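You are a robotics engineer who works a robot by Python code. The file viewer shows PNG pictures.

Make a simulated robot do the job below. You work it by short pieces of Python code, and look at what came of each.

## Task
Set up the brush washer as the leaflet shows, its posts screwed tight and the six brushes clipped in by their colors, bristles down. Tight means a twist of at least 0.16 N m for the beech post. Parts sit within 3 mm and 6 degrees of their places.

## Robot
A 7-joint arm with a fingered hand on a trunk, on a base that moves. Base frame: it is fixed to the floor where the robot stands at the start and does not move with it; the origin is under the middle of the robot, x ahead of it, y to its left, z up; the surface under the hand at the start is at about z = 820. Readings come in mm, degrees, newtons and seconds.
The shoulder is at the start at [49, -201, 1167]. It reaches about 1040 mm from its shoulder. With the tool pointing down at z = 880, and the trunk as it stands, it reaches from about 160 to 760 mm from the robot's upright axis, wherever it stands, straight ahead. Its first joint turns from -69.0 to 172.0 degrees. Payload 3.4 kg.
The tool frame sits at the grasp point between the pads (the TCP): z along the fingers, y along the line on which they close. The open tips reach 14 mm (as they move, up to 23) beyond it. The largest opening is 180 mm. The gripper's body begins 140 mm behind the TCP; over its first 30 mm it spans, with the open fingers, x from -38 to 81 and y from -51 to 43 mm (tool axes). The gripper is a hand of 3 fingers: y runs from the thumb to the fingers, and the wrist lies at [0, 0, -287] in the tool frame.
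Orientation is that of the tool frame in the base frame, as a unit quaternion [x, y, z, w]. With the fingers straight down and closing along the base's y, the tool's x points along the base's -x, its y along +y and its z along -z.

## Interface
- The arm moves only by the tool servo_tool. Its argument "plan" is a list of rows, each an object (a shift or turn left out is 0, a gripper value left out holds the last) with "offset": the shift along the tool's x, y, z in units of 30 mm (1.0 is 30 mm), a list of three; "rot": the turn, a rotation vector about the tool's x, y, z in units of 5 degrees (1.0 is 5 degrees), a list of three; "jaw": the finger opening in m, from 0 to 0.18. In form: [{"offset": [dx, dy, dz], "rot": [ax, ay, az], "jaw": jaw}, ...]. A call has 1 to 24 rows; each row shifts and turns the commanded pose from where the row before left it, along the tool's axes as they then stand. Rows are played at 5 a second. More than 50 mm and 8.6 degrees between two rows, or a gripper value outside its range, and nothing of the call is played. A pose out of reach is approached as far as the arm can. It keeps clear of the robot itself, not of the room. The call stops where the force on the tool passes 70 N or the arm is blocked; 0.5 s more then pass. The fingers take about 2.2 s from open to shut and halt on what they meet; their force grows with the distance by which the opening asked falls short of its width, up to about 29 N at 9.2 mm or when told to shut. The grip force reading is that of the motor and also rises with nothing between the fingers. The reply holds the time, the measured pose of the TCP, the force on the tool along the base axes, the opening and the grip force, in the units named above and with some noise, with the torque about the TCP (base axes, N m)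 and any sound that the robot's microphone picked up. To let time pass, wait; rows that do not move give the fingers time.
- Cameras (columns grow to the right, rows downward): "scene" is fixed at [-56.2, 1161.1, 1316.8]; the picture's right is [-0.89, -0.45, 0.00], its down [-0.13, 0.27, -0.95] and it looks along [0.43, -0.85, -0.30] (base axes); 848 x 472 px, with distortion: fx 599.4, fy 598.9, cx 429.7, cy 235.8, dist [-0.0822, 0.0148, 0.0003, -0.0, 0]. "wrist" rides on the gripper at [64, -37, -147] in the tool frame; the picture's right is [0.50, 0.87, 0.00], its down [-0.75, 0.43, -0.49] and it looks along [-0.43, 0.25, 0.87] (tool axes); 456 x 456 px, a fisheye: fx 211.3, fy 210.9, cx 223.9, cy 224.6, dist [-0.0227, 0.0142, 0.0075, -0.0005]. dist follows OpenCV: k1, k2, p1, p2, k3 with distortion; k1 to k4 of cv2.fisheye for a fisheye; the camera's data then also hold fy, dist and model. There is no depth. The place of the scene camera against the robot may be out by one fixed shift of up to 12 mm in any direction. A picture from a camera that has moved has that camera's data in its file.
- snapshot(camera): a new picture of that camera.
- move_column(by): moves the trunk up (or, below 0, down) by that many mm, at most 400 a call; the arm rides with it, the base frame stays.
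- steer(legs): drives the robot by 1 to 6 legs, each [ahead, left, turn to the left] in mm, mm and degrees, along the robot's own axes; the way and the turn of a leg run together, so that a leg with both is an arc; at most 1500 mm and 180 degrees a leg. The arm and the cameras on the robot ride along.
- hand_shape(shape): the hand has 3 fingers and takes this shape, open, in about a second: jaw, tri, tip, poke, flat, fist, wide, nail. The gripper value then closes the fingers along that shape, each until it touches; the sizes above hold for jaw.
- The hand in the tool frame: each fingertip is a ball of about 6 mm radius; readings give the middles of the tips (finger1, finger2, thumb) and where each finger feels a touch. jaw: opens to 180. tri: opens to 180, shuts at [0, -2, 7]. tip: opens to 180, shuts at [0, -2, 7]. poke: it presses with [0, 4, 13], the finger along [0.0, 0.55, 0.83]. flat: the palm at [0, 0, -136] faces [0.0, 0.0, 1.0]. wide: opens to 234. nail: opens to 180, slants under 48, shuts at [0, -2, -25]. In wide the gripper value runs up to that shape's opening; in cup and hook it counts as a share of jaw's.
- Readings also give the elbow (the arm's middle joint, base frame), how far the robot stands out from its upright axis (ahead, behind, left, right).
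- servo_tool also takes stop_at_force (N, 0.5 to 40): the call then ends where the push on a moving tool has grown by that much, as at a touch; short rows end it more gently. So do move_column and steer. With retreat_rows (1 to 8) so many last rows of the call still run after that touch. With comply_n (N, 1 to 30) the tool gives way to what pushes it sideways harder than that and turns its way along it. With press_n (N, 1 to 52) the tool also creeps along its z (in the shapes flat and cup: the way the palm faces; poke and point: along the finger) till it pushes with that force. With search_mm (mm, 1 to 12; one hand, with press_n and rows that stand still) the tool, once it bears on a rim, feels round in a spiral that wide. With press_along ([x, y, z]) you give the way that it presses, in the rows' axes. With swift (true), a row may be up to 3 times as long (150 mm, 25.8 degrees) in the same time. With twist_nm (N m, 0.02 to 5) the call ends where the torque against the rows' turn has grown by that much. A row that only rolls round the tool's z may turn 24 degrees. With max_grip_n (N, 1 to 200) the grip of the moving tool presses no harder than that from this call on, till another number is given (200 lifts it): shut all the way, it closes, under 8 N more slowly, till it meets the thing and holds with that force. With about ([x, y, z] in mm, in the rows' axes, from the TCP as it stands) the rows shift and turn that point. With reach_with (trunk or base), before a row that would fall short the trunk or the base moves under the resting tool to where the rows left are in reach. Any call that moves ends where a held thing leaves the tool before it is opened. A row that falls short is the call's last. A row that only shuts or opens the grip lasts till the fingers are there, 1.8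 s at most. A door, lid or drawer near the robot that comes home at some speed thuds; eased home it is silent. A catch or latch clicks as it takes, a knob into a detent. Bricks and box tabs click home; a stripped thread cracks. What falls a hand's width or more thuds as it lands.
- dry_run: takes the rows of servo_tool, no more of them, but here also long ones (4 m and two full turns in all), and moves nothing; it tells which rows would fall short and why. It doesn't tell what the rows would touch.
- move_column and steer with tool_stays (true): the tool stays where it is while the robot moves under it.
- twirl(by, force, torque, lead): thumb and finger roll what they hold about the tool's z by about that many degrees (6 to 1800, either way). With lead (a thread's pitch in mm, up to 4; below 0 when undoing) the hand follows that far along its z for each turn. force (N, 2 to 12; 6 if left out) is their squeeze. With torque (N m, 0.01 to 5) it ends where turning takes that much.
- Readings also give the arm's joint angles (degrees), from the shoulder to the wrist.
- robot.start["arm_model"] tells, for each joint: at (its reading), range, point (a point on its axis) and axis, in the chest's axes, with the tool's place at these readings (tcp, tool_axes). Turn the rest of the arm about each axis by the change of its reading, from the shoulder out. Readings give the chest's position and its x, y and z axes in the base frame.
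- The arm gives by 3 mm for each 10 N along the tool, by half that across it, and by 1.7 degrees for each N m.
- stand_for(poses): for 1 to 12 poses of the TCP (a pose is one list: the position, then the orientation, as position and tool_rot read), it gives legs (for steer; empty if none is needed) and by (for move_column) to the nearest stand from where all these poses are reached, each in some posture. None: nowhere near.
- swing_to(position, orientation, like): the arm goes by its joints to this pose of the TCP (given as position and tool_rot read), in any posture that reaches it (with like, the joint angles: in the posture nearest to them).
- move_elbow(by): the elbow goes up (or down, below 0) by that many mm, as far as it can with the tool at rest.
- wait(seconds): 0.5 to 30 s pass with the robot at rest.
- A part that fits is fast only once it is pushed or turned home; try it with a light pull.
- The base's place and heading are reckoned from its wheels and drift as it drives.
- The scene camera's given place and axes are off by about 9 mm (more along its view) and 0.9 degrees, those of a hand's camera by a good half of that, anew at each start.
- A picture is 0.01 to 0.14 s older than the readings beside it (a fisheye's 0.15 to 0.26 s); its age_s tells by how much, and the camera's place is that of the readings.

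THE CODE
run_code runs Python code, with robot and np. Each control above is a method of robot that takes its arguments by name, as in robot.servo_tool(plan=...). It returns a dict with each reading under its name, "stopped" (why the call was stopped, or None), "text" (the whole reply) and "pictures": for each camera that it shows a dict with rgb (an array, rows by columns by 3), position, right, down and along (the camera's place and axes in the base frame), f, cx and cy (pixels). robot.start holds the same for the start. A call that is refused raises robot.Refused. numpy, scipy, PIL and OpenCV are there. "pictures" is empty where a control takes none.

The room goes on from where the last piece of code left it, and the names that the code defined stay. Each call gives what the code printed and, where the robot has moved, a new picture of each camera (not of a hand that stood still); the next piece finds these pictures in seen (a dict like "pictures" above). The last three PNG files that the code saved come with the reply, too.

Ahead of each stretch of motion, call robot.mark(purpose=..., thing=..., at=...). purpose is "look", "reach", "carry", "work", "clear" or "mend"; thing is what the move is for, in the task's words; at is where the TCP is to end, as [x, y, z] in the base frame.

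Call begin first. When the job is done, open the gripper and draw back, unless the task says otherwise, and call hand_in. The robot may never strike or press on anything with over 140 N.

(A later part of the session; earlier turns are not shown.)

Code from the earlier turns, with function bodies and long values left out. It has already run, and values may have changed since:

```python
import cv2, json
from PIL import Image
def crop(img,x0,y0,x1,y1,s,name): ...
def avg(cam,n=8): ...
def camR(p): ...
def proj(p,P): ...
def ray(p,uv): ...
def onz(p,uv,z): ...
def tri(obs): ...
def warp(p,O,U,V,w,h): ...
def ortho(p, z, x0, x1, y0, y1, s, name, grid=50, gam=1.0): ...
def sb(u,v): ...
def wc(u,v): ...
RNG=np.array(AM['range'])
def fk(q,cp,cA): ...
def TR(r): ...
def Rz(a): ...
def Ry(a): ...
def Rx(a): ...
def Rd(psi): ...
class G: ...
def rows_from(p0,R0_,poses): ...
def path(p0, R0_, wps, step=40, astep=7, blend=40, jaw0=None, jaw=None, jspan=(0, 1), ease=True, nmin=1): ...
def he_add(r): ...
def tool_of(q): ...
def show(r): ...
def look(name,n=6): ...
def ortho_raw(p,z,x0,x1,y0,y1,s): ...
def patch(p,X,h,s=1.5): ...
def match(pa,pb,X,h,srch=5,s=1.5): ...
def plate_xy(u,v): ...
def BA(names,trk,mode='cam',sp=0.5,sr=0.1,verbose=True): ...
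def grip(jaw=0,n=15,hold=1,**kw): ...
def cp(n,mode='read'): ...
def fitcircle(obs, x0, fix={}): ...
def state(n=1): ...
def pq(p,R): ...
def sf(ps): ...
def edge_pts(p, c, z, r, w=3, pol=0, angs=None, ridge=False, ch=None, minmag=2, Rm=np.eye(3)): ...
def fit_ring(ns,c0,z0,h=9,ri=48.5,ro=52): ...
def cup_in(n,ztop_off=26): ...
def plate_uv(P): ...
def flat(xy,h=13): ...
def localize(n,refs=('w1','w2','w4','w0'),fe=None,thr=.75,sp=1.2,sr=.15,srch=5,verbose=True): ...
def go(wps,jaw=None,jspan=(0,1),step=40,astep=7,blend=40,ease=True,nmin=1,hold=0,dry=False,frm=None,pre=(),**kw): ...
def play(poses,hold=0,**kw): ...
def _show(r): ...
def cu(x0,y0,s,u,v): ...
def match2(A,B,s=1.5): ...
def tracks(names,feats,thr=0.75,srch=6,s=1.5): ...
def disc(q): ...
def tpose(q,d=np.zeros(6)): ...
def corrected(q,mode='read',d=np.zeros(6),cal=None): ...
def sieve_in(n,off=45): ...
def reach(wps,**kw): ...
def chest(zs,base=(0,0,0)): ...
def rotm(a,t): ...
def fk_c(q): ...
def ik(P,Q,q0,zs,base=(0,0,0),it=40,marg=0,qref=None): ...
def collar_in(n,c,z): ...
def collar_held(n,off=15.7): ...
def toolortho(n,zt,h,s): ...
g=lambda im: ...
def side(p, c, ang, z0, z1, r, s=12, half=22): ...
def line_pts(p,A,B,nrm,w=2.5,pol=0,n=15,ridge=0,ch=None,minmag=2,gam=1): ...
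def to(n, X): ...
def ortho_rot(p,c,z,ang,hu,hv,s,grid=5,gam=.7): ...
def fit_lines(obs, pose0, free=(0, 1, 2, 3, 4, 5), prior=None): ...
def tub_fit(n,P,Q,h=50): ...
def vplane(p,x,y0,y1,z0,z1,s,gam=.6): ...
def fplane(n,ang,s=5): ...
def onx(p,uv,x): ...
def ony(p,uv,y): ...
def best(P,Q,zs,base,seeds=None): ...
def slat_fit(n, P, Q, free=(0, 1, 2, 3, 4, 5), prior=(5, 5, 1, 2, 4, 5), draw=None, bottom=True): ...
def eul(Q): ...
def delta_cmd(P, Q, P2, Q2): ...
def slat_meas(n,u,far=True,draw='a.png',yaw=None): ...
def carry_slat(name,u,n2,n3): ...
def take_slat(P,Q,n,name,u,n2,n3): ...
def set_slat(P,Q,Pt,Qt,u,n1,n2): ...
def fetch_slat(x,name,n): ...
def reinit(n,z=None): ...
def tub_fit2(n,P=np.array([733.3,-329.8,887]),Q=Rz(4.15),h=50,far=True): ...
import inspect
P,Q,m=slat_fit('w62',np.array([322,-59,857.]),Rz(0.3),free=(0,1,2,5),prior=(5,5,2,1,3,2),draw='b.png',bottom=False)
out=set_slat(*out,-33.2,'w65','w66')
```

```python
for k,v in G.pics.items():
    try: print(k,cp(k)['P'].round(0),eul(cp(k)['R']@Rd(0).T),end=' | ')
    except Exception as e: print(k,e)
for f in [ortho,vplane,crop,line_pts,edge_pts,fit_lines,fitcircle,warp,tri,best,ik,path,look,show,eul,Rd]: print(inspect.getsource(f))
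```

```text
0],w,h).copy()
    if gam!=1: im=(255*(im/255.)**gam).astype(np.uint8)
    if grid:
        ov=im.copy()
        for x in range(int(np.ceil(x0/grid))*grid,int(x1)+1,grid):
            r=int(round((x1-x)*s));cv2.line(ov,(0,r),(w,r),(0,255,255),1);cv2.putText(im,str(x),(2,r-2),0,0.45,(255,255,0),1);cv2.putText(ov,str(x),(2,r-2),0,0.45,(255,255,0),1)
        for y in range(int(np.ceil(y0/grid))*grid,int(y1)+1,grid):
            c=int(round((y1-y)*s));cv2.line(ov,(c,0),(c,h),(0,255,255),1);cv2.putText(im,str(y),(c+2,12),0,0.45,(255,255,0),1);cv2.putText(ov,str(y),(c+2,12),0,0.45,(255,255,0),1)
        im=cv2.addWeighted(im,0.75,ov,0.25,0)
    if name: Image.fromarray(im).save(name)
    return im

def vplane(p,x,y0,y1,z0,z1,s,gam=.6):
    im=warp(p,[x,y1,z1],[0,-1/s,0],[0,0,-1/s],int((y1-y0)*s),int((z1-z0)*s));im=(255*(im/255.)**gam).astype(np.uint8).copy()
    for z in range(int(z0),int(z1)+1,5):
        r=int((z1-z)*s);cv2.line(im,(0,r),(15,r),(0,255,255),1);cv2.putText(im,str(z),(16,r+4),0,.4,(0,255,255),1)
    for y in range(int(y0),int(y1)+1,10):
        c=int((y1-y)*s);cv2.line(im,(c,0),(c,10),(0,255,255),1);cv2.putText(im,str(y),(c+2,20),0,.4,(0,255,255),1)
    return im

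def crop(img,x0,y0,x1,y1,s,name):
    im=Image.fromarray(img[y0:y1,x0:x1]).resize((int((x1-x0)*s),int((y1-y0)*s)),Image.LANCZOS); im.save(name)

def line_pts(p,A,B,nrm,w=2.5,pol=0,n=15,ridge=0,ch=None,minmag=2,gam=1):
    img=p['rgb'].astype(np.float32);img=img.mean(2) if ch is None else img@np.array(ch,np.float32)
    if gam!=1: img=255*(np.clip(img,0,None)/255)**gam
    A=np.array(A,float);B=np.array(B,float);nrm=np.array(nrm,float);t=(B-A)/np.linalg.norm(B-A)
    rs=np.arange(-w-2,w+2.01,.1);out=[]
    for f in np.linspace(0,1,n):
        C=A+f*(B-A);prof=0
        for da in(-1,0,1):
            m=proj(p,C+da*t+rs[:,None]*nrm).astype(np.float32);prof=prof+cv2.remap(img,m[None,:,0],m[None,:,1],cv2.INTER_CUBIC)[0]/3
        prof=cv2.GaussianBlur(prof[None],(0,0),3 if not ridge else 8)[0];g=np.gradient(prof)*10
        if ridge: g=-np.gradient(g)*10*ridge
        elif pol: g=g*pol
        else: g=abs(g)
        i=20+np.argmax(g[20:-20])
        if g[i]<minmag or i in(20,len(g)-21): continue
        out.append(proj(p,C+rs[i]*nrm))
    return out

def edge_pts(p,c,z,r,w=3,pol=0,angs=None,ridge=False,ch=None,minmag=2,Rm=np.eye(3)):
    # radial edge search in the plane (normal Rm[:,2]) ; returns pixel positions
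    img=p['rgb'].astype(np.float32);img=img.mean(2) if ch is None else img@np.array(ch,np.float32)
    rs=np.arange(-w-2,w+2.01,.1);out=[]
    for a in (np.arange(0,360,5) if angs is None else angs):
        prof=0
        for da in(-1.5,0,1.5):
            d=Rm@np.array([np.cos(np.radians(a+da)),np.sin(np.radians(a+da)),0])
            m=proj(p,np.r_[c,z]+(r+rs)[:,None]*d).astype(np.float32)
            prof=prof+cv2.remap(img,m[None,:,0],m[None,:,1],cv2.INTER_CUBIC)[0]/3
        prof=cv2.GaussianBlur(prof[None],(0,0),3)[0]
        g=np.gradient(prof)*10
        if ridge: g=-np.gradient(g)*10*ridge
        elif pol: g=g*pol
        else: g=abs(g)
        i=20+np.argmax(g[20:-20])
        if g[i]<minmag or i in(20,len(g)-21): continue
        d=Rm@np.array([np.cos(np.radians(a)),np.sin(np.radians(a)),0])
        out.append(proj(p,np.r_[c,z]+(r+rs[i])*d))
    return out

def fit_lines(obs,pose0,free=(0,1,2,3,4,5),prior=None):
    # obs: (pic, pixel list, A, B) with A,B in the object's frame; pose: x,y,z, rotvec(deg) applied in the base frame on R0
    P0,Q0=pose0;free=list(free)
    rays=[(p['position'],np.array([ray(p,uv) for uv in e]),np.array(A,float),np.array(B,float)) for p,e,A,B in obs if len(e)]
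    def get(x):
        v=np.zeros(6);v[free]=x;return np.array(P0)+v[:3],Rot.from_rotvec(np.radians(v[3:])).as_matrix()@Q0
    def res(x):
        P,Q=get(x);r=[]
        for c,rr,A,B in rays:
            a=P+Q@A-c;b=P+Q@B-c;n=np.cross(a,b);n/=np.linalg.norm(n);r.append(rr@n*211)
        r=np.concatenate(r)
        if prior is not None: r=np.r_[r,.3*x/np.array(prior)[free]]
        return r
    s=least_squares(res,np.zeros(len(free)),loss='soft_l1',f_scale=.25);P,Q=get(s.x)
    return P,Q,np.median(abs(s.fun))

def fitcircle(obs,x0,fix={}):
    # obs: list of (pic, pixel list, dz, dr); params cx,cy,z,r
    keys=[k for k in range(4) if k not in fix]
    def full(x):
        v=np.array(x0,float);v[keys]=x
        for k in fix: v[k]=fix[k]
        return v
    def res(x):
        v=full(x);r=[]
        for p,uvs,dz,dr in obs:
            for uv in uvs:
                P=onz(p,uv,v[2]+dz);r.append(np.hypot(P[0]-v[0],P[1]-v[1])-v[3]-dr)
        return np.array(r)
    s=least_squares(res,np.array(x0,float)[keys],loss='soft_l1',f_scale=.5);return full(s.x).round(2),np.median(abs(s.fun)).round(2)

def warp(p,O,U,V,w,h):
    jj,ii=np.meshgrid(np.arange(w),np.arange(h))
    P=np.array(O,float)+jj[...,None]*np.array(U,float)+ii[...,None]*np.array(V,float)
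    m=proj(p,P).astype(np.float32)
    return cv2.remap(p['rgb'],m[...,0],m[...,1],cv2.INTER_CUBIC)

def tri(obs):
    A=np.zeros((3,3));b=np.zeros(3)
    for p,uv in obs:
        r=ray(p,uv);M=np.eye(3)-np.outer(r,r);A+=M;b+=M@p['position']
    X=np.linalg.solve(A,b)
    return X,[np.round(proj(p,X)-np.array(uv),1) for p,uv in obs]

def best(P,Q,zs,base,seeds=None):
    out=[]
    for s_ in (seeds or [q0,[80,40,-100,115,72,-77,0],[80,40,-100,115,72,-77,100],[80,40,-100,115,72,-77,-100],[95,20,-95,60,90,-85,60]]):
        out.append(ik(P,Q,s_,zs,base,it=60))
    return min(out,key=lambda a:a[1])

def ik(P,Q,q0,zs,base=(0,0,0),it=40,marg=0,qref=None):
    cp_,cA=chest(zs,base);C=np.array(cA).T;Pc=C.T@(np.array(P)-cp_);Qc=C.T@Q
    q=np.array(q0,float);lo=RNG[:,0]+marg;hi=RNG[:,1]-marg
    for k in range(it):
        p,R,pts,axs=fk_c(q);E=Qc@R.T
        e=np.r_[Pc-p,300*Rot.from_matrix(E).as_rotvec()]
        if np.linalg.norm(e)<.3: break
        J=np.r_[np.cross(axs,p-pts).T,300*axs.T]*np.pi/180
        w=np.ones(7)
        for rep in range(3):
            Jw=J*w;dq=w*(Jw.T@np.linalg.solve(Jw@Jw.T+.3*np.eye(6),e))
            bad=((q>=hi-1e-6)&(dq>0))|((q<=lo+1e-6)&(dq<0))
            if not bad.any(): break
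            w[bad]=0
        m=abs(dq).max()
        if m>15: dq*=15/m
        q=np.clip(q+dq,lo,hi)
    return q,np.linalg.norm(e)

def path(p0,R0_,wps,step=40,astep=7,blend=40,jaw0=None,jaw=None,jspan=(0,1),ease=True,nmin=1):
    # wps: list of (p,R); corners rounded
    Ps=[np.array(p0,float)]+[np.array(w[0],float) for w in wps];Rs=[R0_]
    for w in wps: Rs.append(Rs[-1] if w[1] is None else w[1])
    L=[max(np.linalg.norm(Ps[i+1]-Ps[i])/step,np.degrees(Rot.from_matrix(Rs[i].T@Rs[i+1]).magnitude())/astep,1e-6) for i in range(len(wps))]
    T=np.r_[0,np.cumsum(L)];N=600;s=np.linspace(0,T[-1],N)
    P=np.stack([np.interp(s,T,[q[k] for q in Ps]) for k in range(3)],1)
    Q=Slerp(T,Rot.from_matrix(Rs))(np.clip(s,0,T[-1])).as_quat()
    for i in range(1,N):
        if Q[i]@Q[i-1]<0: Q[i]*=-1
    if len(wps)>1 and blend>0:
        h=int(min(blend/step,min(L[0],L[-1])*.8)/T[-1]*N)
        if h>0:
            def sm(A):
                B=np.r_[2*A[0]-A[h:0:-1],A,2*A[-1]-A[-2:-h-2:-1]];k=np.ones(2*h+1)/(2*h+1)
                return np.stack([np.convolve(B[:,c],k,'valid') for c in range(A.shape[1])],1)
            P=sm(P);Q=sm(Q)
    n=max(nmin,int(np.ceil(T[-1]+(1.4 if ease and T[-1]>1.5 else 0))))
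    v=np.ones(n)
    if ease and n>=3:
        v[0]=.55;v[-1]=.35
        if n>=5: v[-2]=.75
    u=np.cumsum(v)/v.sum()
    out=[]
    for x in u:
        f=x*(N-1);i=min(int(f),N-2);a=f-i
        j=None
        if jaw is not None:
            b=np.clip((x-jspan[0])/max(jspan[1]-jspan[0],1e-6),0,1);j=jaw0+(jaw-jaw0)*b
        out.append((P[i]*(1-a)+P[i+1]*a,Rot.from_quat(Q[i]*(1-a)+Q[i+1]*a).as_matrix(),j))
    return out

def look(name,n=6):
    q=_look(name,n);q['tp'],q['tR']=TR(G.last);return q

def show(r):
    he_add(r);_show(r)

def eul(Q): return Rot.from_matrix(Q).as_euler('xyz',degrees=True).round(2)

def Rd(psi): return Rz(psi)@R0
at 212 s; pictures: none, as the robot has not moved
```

```python
for k,v in G.pics.items():
    try: print(k,cp(k)['P'].round(0).tolist(),int(eul(cp(k)['R']@Rd(0).T)[2]),end=' | ')
    except Exception as e: print(k,e)
im=[Image.fromarray(G.pics[k]['rgb']) for k in ['w0','w1','w2','w42','w43','w49']]
W=Image.new('RGB',(456*3,456*2))
for i,x in enumerate(im): W.paste(x,(456*(i%3),456*(i//3)))
W.save('a.png')
S1=avg('scene',12)
crop(S1['rgb'],175,140,395,355,6,'b.png')
```

```text
w0 [521.0, -59.0, 1120.0] 0 | w1 [624.0, -234.0, 1011.0] -11 | w2 [682.0, -541.0, 959.0] -30 | w3 [694.0, -545.0, 868.0] -30 | w4 [764.0, -476.0, 927.0] 0 | w5 [764.0, -478.0, 870.0] 0 | w6 [763.0, -477.0, 870.0] 0 | w7 [714.0, -110.0, 897.0] 0 | w8 [715.0, -109.0, 882.0] 0 | w9 [401.0, -451.0, 947.0] -29 | w10 [398.0, -456.0, 874.0] -29 | w11 [723.0, -216.0, 900.0] 3 | w12 [725.0, -216.0, 882.0] 3 | w13 [544.0, -306.0, 920.0] -9 | w14 [545.0, -305.0, 887.0] -9 | w15 [714.0, -110.0, 979.0] 0 | w16 [715.0, -111.0, 896.0] 0 | w17 [385.0, -296.0, 943.0] -17 | w18 [357.0, -315.0, 908.0] -19 | w19 [724.0, -218.0, 981.0] 0 | w20 [725.0, -215.0, 892.0] 0 | w21 [490.0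, -189.0, 892.0] 0 | w22 [489.0, -190.0, 852.0] 0 | w23 [715.0, -110.0, 948.0] 0 | w24 [718.0, -109.0, 934.0] 0 | w25 [717.0, -109.0, 933.0] 0 | w26 [716.0, -109.0, 926.0] 0 | w27 [357.0, -191.0, 885.0] 0 | w28 [354.0, -189.0, 853.0] 0 | w29 [723.0, -216.0, 944.0] 3 | w30 [724.0, -214.0, 933.0] 3 | w31 [725.0, -215.0, 925.0] 2 | w32 [503.0, -67.0, 913.0] 0 | w33 [506.0, -68.0, 871.0] 0 | w34 [506.0, -68.0, 871.0] 0 | w35 [733.0, -336.0, 895.0] 3 | w36 [732.0, -336.0, 889.0] 4 | w37 [732.0, -336.0, 889.0] 4 | w38 [732.0, -338.0, 887.0] 4 | w39 [734.0, -338.0, 879.0] 4 | w40 [716.0, -329.0, 932.0] -4 | w41 [714.0, -330.0, 933.0] -4 | w42 [414.0, -60.0, 883.0] -89 | w43 [413.0, -59.0, 859.0] -90 | w44 [769.0, -329.0, 918.0] -85 | w45 [769.0, -329.0, 917.0] -86 | w46 [769.0, -327.0, 902.0] -86 | w47 [770.0, -327.0, 902.0] -86 | w48 [770.0, -327.0, 898.0] -85 | w49 [385.0, -56.0, 873.0] -90 | w50 [381.0, -59.0, 860.0] -90 | w51 [748.0, -328.0, 921.0] -85 | w52 [747.0, -330.0, 918.0] -85 | w53 [746.0, -330.0, 902.0] -85 | w54 [746.0, -329.0, 902.0] -85 | w55 [747.0, -329.0, 901.0] -87 | w56 [352.0, -59.0, 880.0] -90 | w57 [353.0, -59.0, 856.0] -90 | w58 [722.0, -330.0, 923.0] -85 | w59 [725.0, -329.0, 911.0] -85 | w60 [723.0, -330.0, 900.0] -85 | w61 [722.0, -330.0, 896.0] -83 | w62 [322.0, -59.0, 875.0] -89 | w63 [325.0, -60.0, 858.0] -89 | w64 [702.0, -332.0, 922.0] -85 | w65 [700.0, -331.0, 916.0] -85 | w66 [701.0, -333.0, 898.0] -86 |
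at 212 s; pictures: a.png, b.png
```

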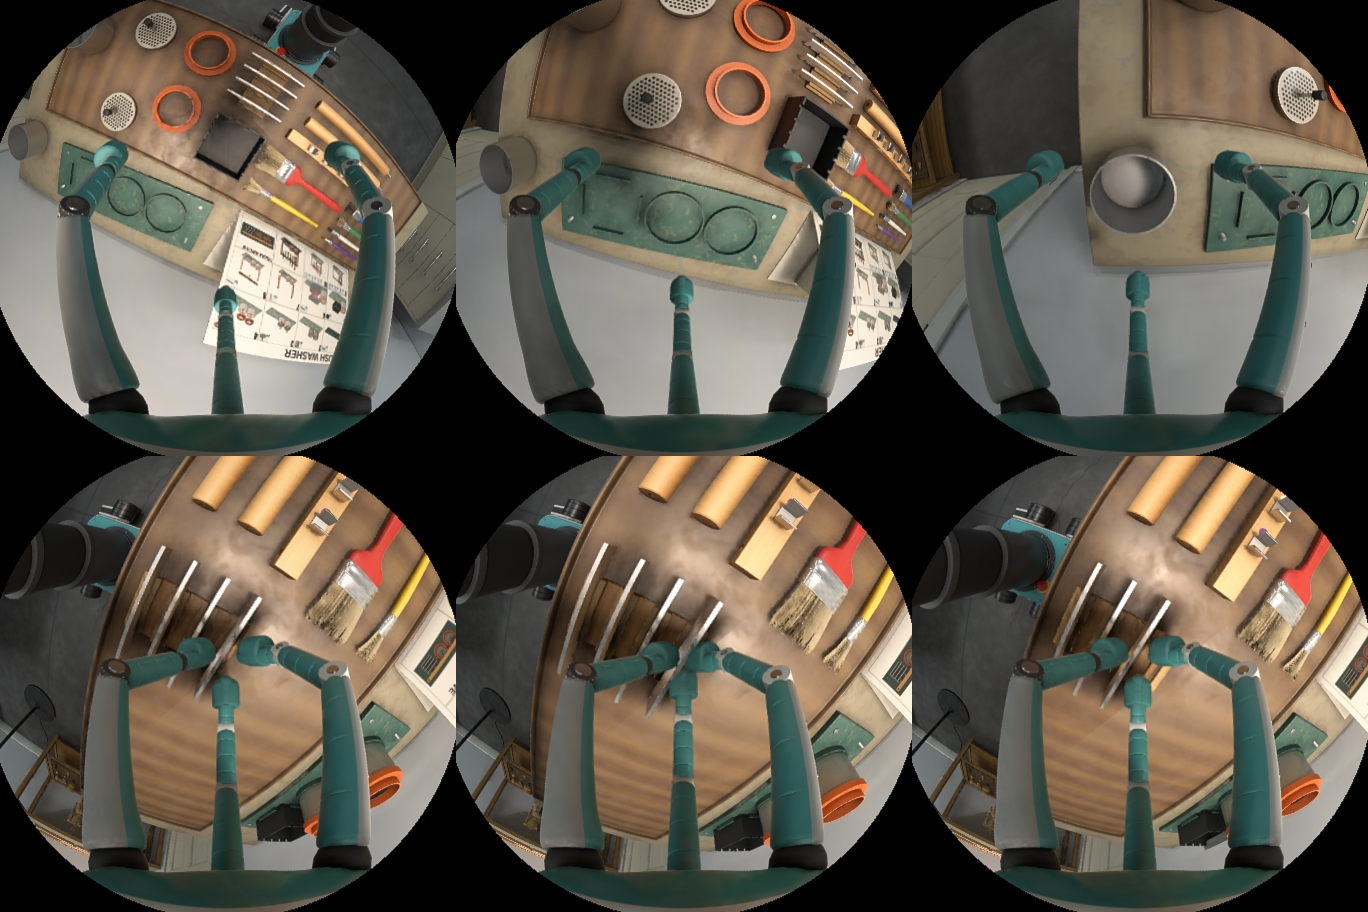

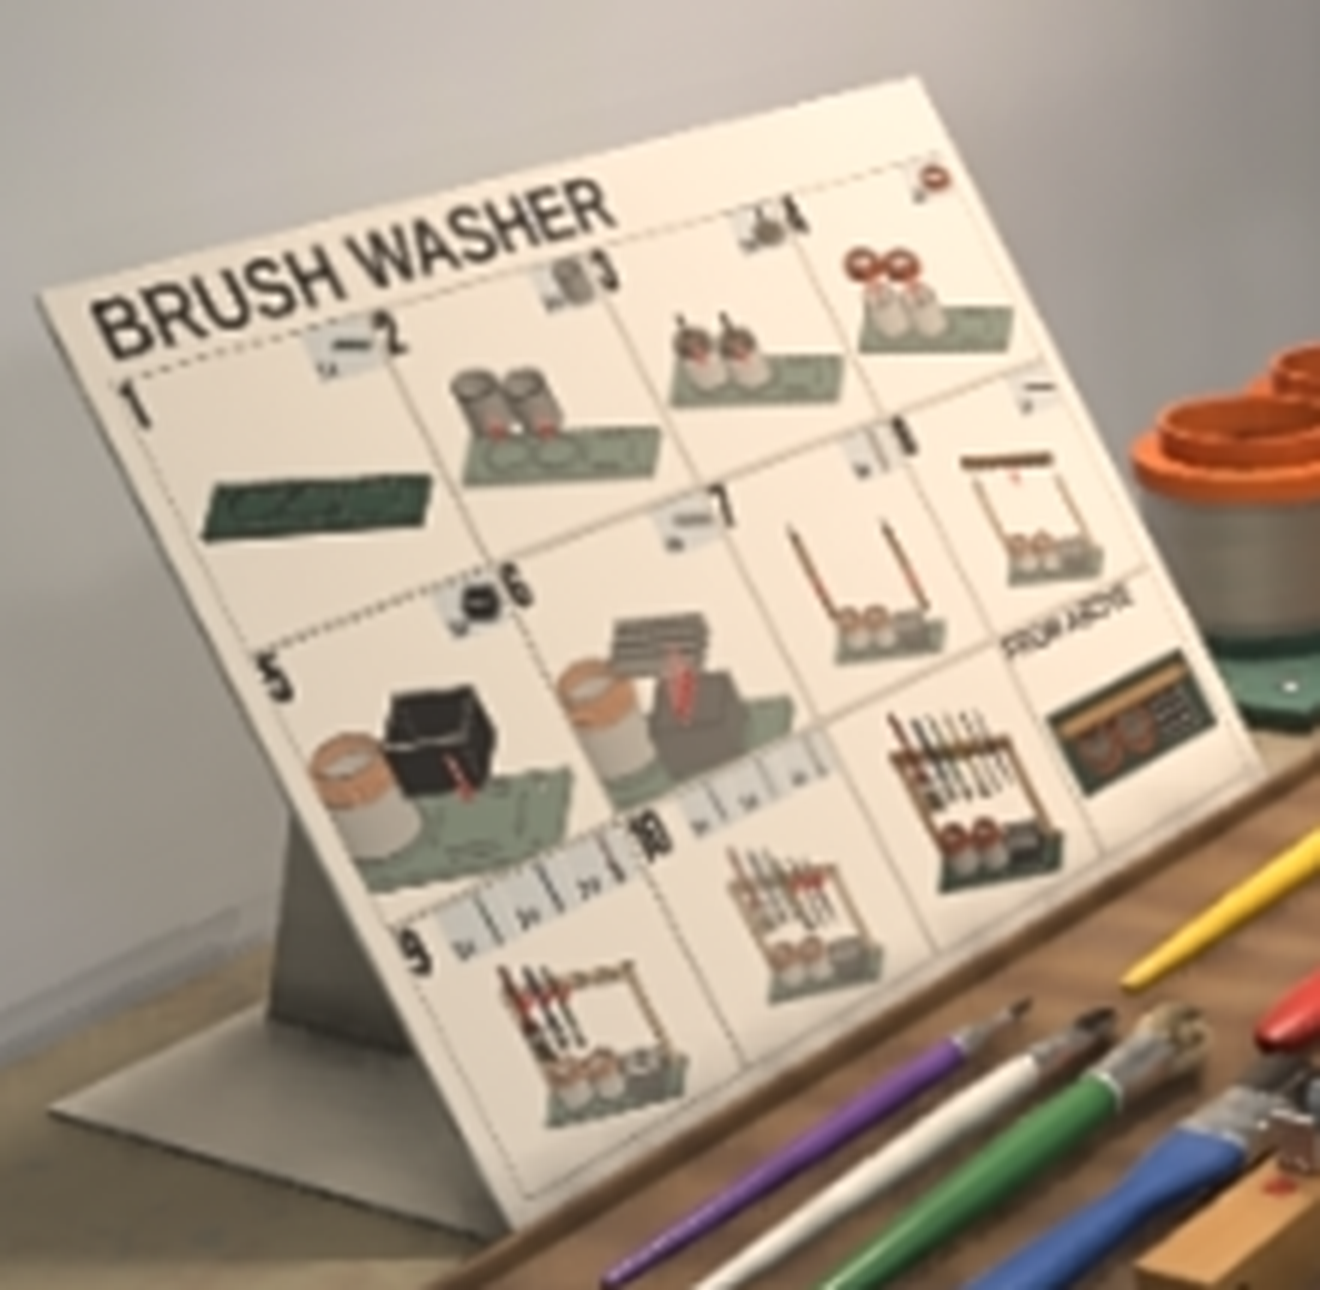

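```python
def tiles(names,z,x,y,h=20,s=8,cols=4,gam=.7,grid=10,file='a.png'):
    ims=[]
    for n in names:
        im=ortho(cp(n),z,x-h,x+h,y-h,y+h,s,None,grid=grid,gam=gam).copy()
        cv2.putText(im,n,(int(2*h*s)-60,int(2*h*s)-8),0,.6,(255,0,255),2);ims.append(im)
    while len(ims)%cols: ims.append(ims[0]*0)
    Image.fromarray(np.vstack([np.hstack(ims[i:i+cols]) for i in range(0,len(ims),cols)])).save(file)
tiles(['w1','w2','w3','w4','w5','w6','w11','w12','w19','w20','w29','w64'],846,778,-402,file='a.png')
tiles(['w0','w1','w7','w8','w15','w16','w23','w24','w26','w32','w33','w42'],846,753,-35,file='b.png')
print(sorted(G.D.keys()))
```

```text
['w0', 'w1', 'w10', 'w11', 'w12', 'w13', 'w14', 'w15', 'w16', 'w17', 'w18', 'w19', 'w2', 'w20', 'w21', 'w22', 'w23', 'w24', 'w25', 'w26', 'w27', 'w29', 'w3', 'w30', 'w31', 'w32', 'w33', 'w34', 'w35', 'w36', 'w37', 'w38', 'w39', 'w4', 'w40', 'w41', 'w42', 'w44', 'w45', 'w46', 'w47', 'w48', 'w5', 'w51', 'w52', 'w53', 'w54', 'w55', 'w58', 'w59', 'w60', 'w61', 'w64', 'w65', 'w66', 'w7', 'w8', 'w9']
at 212 s; pictures: a.png, b.png
```

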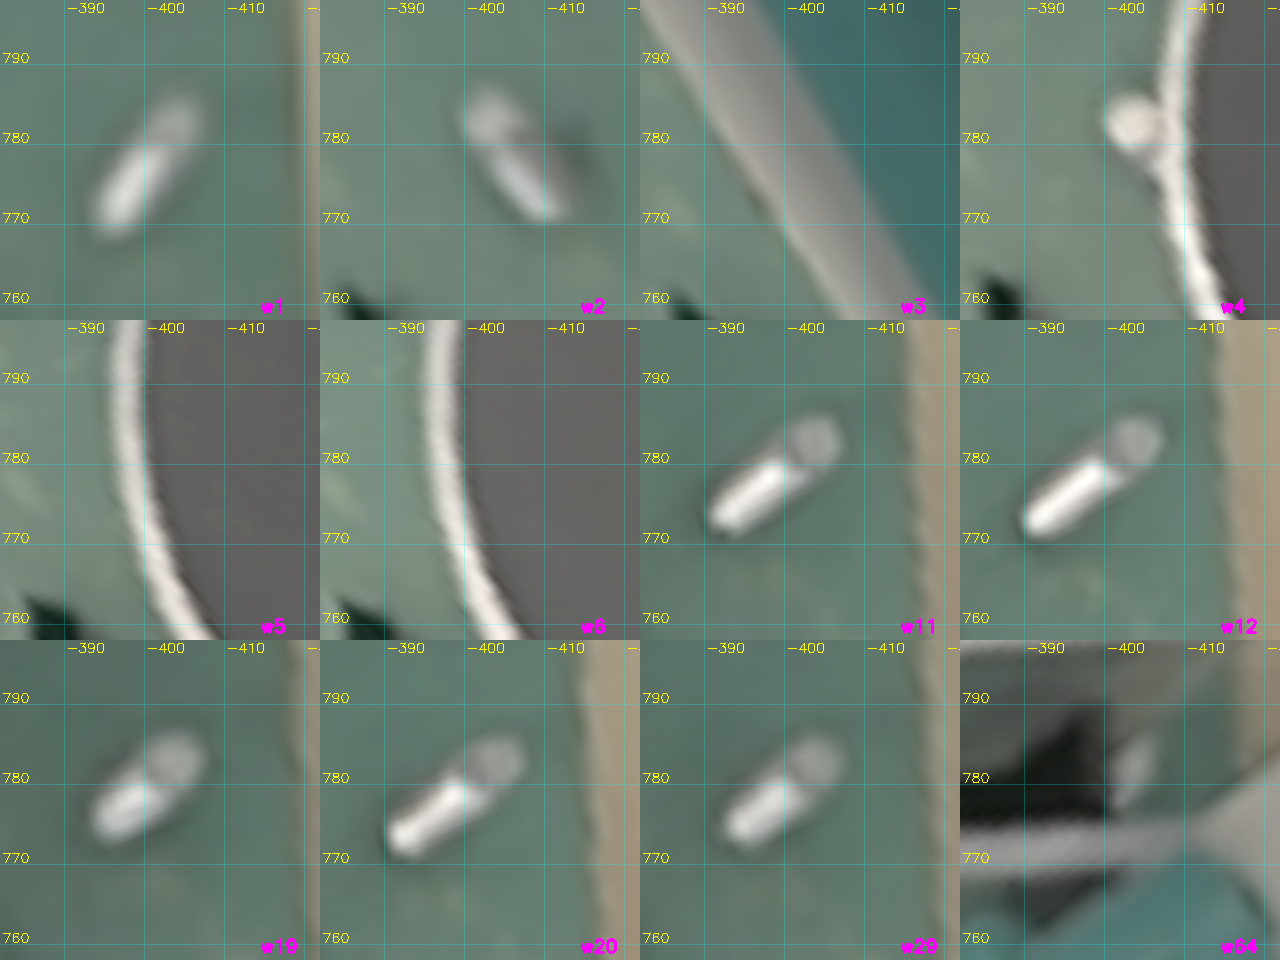

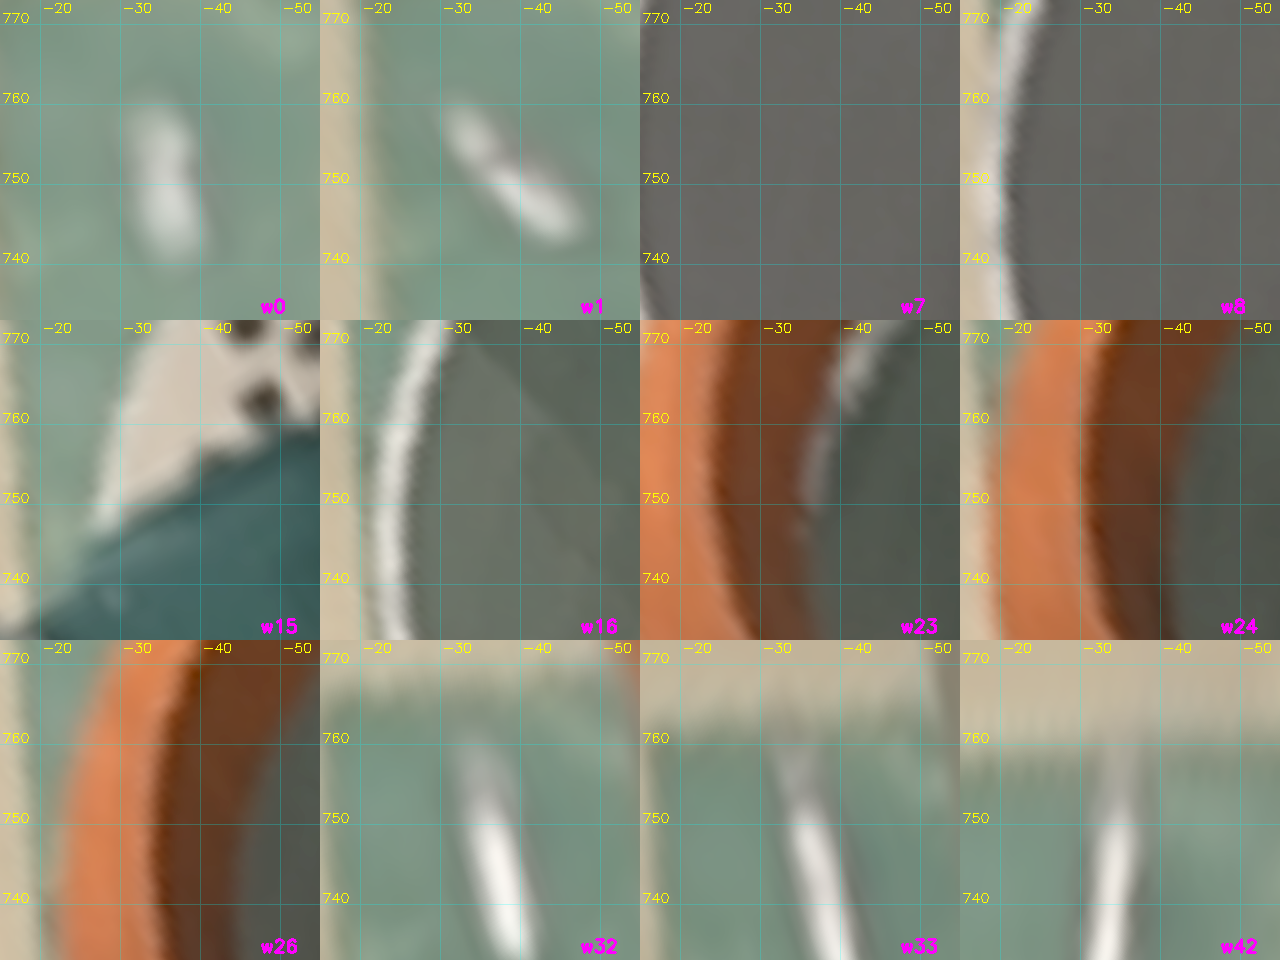

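```python
ims=[]
for n in ['w63','w57','w43','w0']:
    im=ortho(cp(n),838,290,450,30,350,3,None,grid=25,gam=.9).copy();cv2.putText(im,n,(880,470),0,.6,(255,0,255),2);ims.append(im)
Image.fromarray(np.vstack([np.hstack(ims[:2]),np.hstack(ims[2:])])).save('a.png')
crop(S1['rgb'],300,250,540,385,6,'b.png')
crop(G.pics['w63']['rgb'],270,10,456,200,6,'c.png')
```

```text
at 212 s; pictures: a.png, b.png, c.png
```

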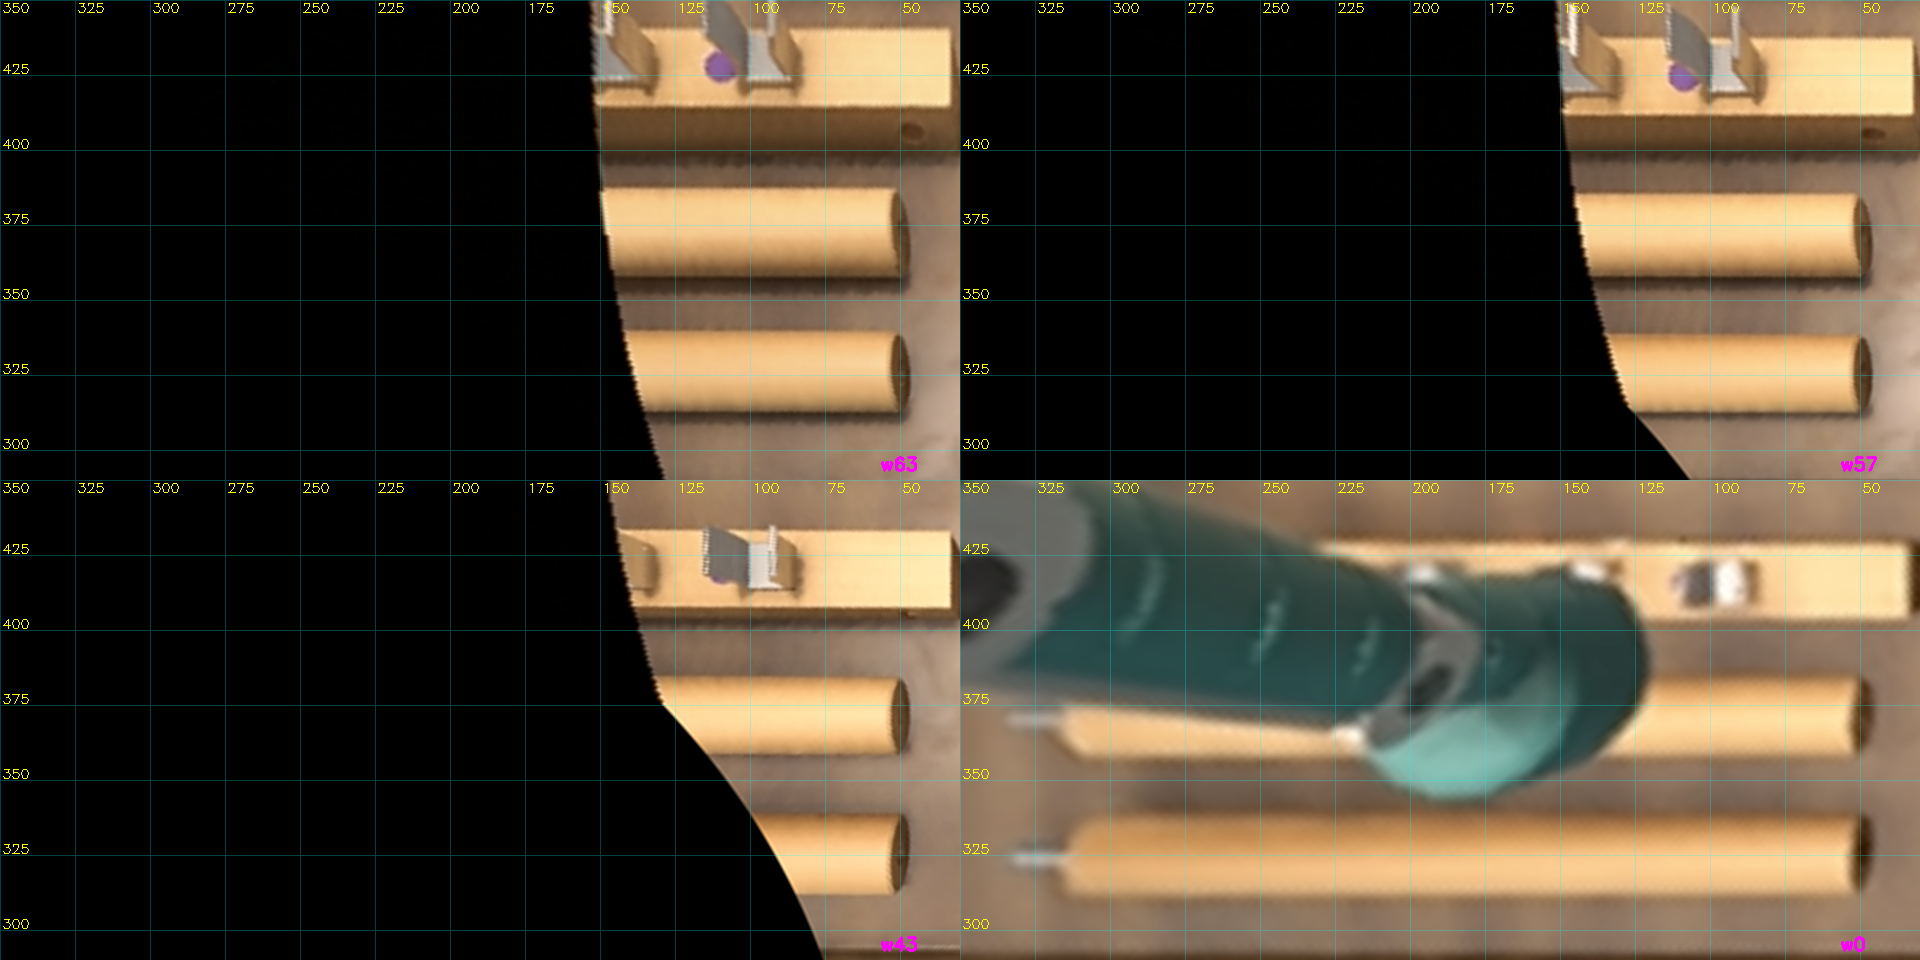

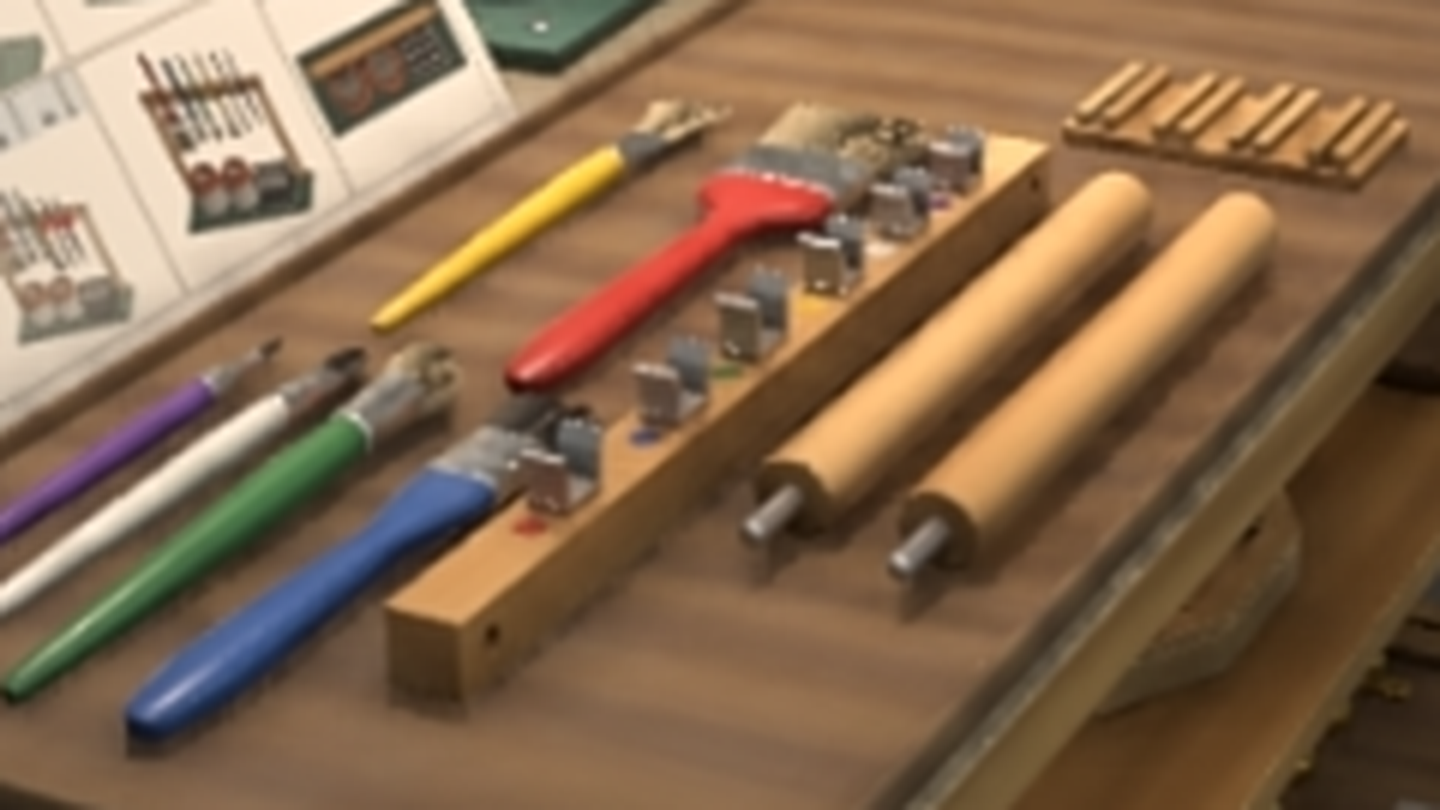

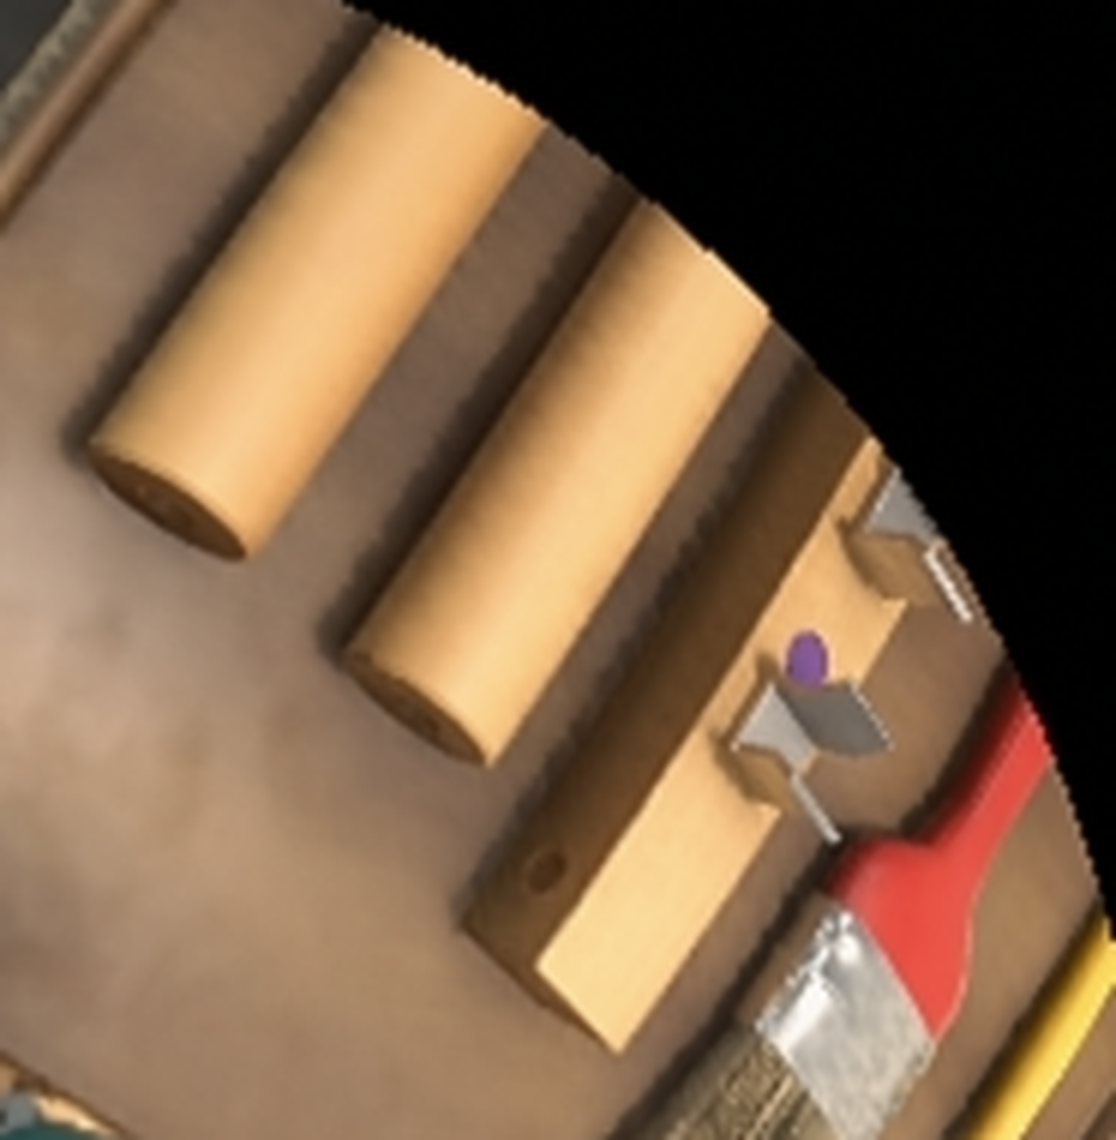

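```python
print(RNG)
print({k:G.last[k] for k in G.last if k not in('text','pictures')})
def Rh(h,pitch=0): # hand horizontal, heading h, tool x up
    return Rz(h)@Ry(pitch)@np.array([[0,0,1],[0,-1,0],[1,0,0]],float).T
print(Rh(0))
c,Rc=G.cmd
for y in (190,205,220):
    print(y,reach([(c+[-3,0,35],Rd(-86)),([600,-300,960],Rd(-86)),([340,y-20,930],Rd(-90)),([331,y,842],Rd(-90))]))
```

```text
[[ -66.  170.]
 [ -23.  147.]
 [-147.  147.]
 [   2.  144.]
 [-164.  164.]
 [-115.  115.]
 [-172.  172.]]
{'stopped': "stopped in row 7: the force on the tool changed by as much as was asked; the commanded pose now lies on the row's line, as far along as the tool got", 'time_s': 212.1, 'position': [700.2, -333.3, 898.3], 'tool_rot': [0.683, 0.73, -0.01, -0.005], 'force': [-0.2, 0.4, 0.2], 'wrist_torque': [-0.01, 0.01, 0.03], 'opening': 3.7, 'gripper_force': 8.4, 'shape': 'tri', 'fingertips': [[3.6, 4.4, 7.5], [-5.5, 3.2, 6.7], [-0.2, -7.6, 7.1]], 'touch': [[1.6, 1.1, 7.8], [-2.8, 1.7, 6.0], [0.7, -4.2, 7.3]], 'joint angles': [72.5, 32.5, -81.8, 73.3, 76.2, -85.4, 36.6], 'elbow': [368.4, -482.1, 1233.7], "joints allow a turn about the tool's z of": [140.0, -200.0], 'trunk travel left (down, up)': [-439.0, 103.0], 'robot x, y, heading': [24.9, -100.1, 0.0], 'stands out': [736.0, 276.0, 265.0, 464.0], 'chest position': [28.3, -104.7, 1332.9], 'chest axes': [[1.0, -0.0011, -0.0097], [0.0011, 1.0, 0.0039], [0.0097, -0.0039, 0.9999]], 'stopped in row 7': "the force on the tool changed by as much as was asked; the commanded pose now lies on the row's line, as far along as the tool got"}
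[[ 0.  0.  1.]
 [ 0. -1.  0.]
 [ 1.  0.  0.]]
190 True
205 True
220 True
at 212 s; pictures: scene, wrist
```

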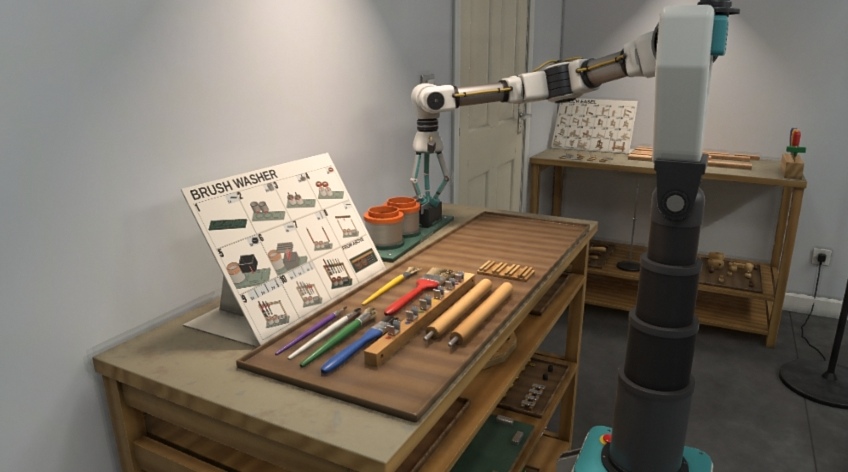

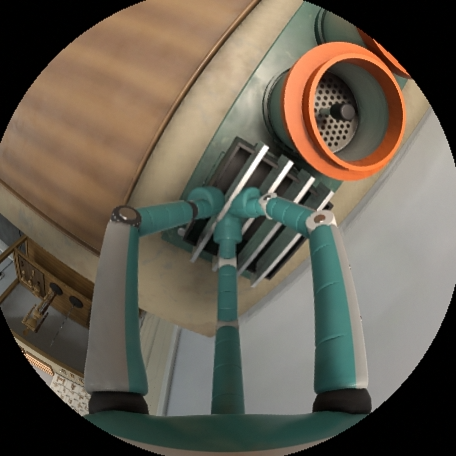

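```python
def chain(wps,frm=None):
    p,R=G.cmd
    Rs=[];last=R
    for w in wps: last=last if w[1] is None else w[1];Rs.append((np.array(w[0],float),last,None))
    print(robot.dry_run(plan=rows_from(p,R,Rs))['text'].split('\nfingertips')[0])
def track(wps,q=None,zs=None,base=None,frm=None):
    q=np.array(G.last['joint angles']) if q is None else q;zs=G.last['chest position'][2] if zs is None else zs;base=G.last['robot x, y, heading'] if base is None else base
    p,R=G.cmd if frm is None else frm
    for w in wps:
        ps=path(p,R,[w],ease=False);me=0
        for a in ps: q,e=ik(a[0],a[1],q,zs,base);me=max(me,e)
        p,R=ps[-1][:2];cp_,cA=chest(zs,base);C=np.array(cA).T;pts=fk_c(q)[2]
        print(np.round(p),q.round(0),'err',round(me,1),'elbow',(cp_+C@pts[3]).round(0))
    return q
SR=np.array([782.2,-403.4]);SLf=np.array([755.7,-34.3])
A=[([600,-300,960],Rd(-86)),([331,205,842],Rd(-90)),([335,200,930],Rd(-90))]
B=[([520,-150,1060],Rz(-20)@Rx(50)@Rd(-90)),([740,-410,1040],Rh(45)),([782,-403,990],Rh(45))]
C=[([782,-403,990],Rh(h)) for h in (0,-30,-45)]
D=[([740,-380,1000],Rh(-45)),([720,-380,1150],Rh(-20,45)),([782,-403,1140],Rd(0)),([782,-403,1090],Rd(0))]
chain(A+B+C+D);track(A+B+C+D)
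```

```text
every row is in reach
[ 600. -300.  960.] [ 72.  44. -80. 103.  77. -91.  54.] err 0.0 elbow [ 328. -549. 1250.]
[331. 205. 842.] [ 57. -17. -97.  89.  59. -92. 107.] err 0.1 elbow [ 344. -163. 1135.]
[335. 200. 930.] [  63.  -16.  -90.   96.   64. -100.  110.] err 0.0 elbow [ 363. -164. 1168.]
[ 520. -150. 1060.] [ 44.  62. -53. 133.  79. -50.  82.] err 0.3 elbow [ 200. -629. 1201.]
[ 740. -410. 1040.] [ 24.  48. -16.  77. 137. -45.   5.] err 0.3 elbow [ 177. -585. 1107.]
[ 782. -403.  990.] [ 33.  39. -17.  58. 133. -53.  -3.] err 0.1 elbow [ 233. -537. 1093.]
[ 782. -403.  990.] [ 20.  43. -32.  97. 140.  28.  -3.] err 0.2 elbow [ 170. -553. 1069.]
[ 782. -403.  990.] [ 24.  23. -31.  93. 128.  61. -13.] err 0.1 elbow [ 212. -436. 1013.]
[ 782. -403.  990.] [ 29.  12. -31.  82. 118.  74. -12.] err 0.1 elbow [ 251. -366. 1014.]
[ 740. -380. 1000.] [ 24.  12. -32.  92. 117.  78. -16.] err 0.0 elbow [ 223. -369.  998.]
[ 720. -380. 1150.] [ 40.  -3.  13. 112. 164. 105. -93.] err 0.2 elbow [ 315. -292. 1059.]
[ 782. -403. 1140.] [ 90.   1.  57.  28. 120. 105.  65.] err 0.3 elbow [ 427. -339. 1351.]
[ 782. -403. 1090.] [ 85.  -1.  57.  33. 122. 103.  63.] err 0.3 elbow [ 428. -325. 1315.]
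at 212 s; pictures: scene, wrist
```

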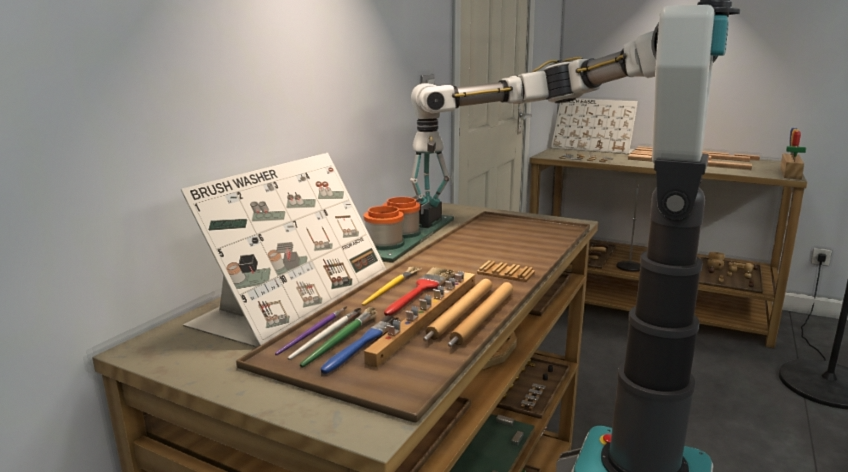

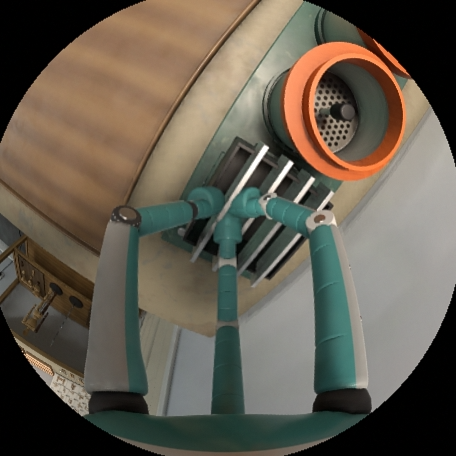

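```python
c,Rc=G.cmd
W=[(c+[-3,0,32],Rd(-86)),([620,-290,965],Rd(-86)),([345,185,930],Rd(-90)),([331,205,885],Rd(-90))]
if reach(W+[([331,205,842],None)]):
    robot.mark(purpose='clear',thing='fourth slat',at=[c[0],c[1],930])
    r=play([(c+[-.3,0,0],Rc,.013)],hold=2)
    robot.mark(purpose='reach',thing='first beech post',at=[331,205,843])
    r=go(W,jaw=50,jspan=(.15,.6),blend=25,step=42)
    look('w67',6)
    im=ortho(cp('w67'),838,280,620,0,500,3,'a.png',grid=25,gam=.9)
```

```text
t 213.6 p [ 700.1 -333.   898.2] z [-0.021 -0.008 -1.   ] y [ 0.998  0.066 -0.021] F [1.3, 0.6, 0.9] T [-0.01, -0.01, -0.03] open 12.5 gf 0.0 stop None
   q [72.4, 32.5, -81.8, 73.4, 76.2, -85.4, 36.7] tips [[7.9, 6.5, 6.8], [-8.4, 5.9, 6.6], [-0.6, -12.4, 5.1]] {'mean force': [1.13, -0.31, 0.84], 'touch': [None, None, [0.2, -16.0, 10.2]]}
   err [ 0.2  1.  -0.1] [-0.17 -0.01 -0.05]
t 218.7 p [329.3 205.4 881.3] z [ 0.003  0.    -1.   ] y [1.    0.003 0.003] F [0.2, -0.3, 0.5] T [0.03, 0.0, -0.02] open 48.4 gf 0.1 stop None
   q [62.4, -16.6, -96.2, 93.2, 63.1, -93.9, 110.1] tips [[26.8, 15.4, 7.3], [-27.1, 15.5, 7.9], [0.1, -32.4, 8.4]] {}
   err [-1.7  0.4 -3.7] [ 0.   -0.16  0.16]
w67 [330.3 205.5 881.1]
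at 219 s; pictures: scene, wrist, a.png
```

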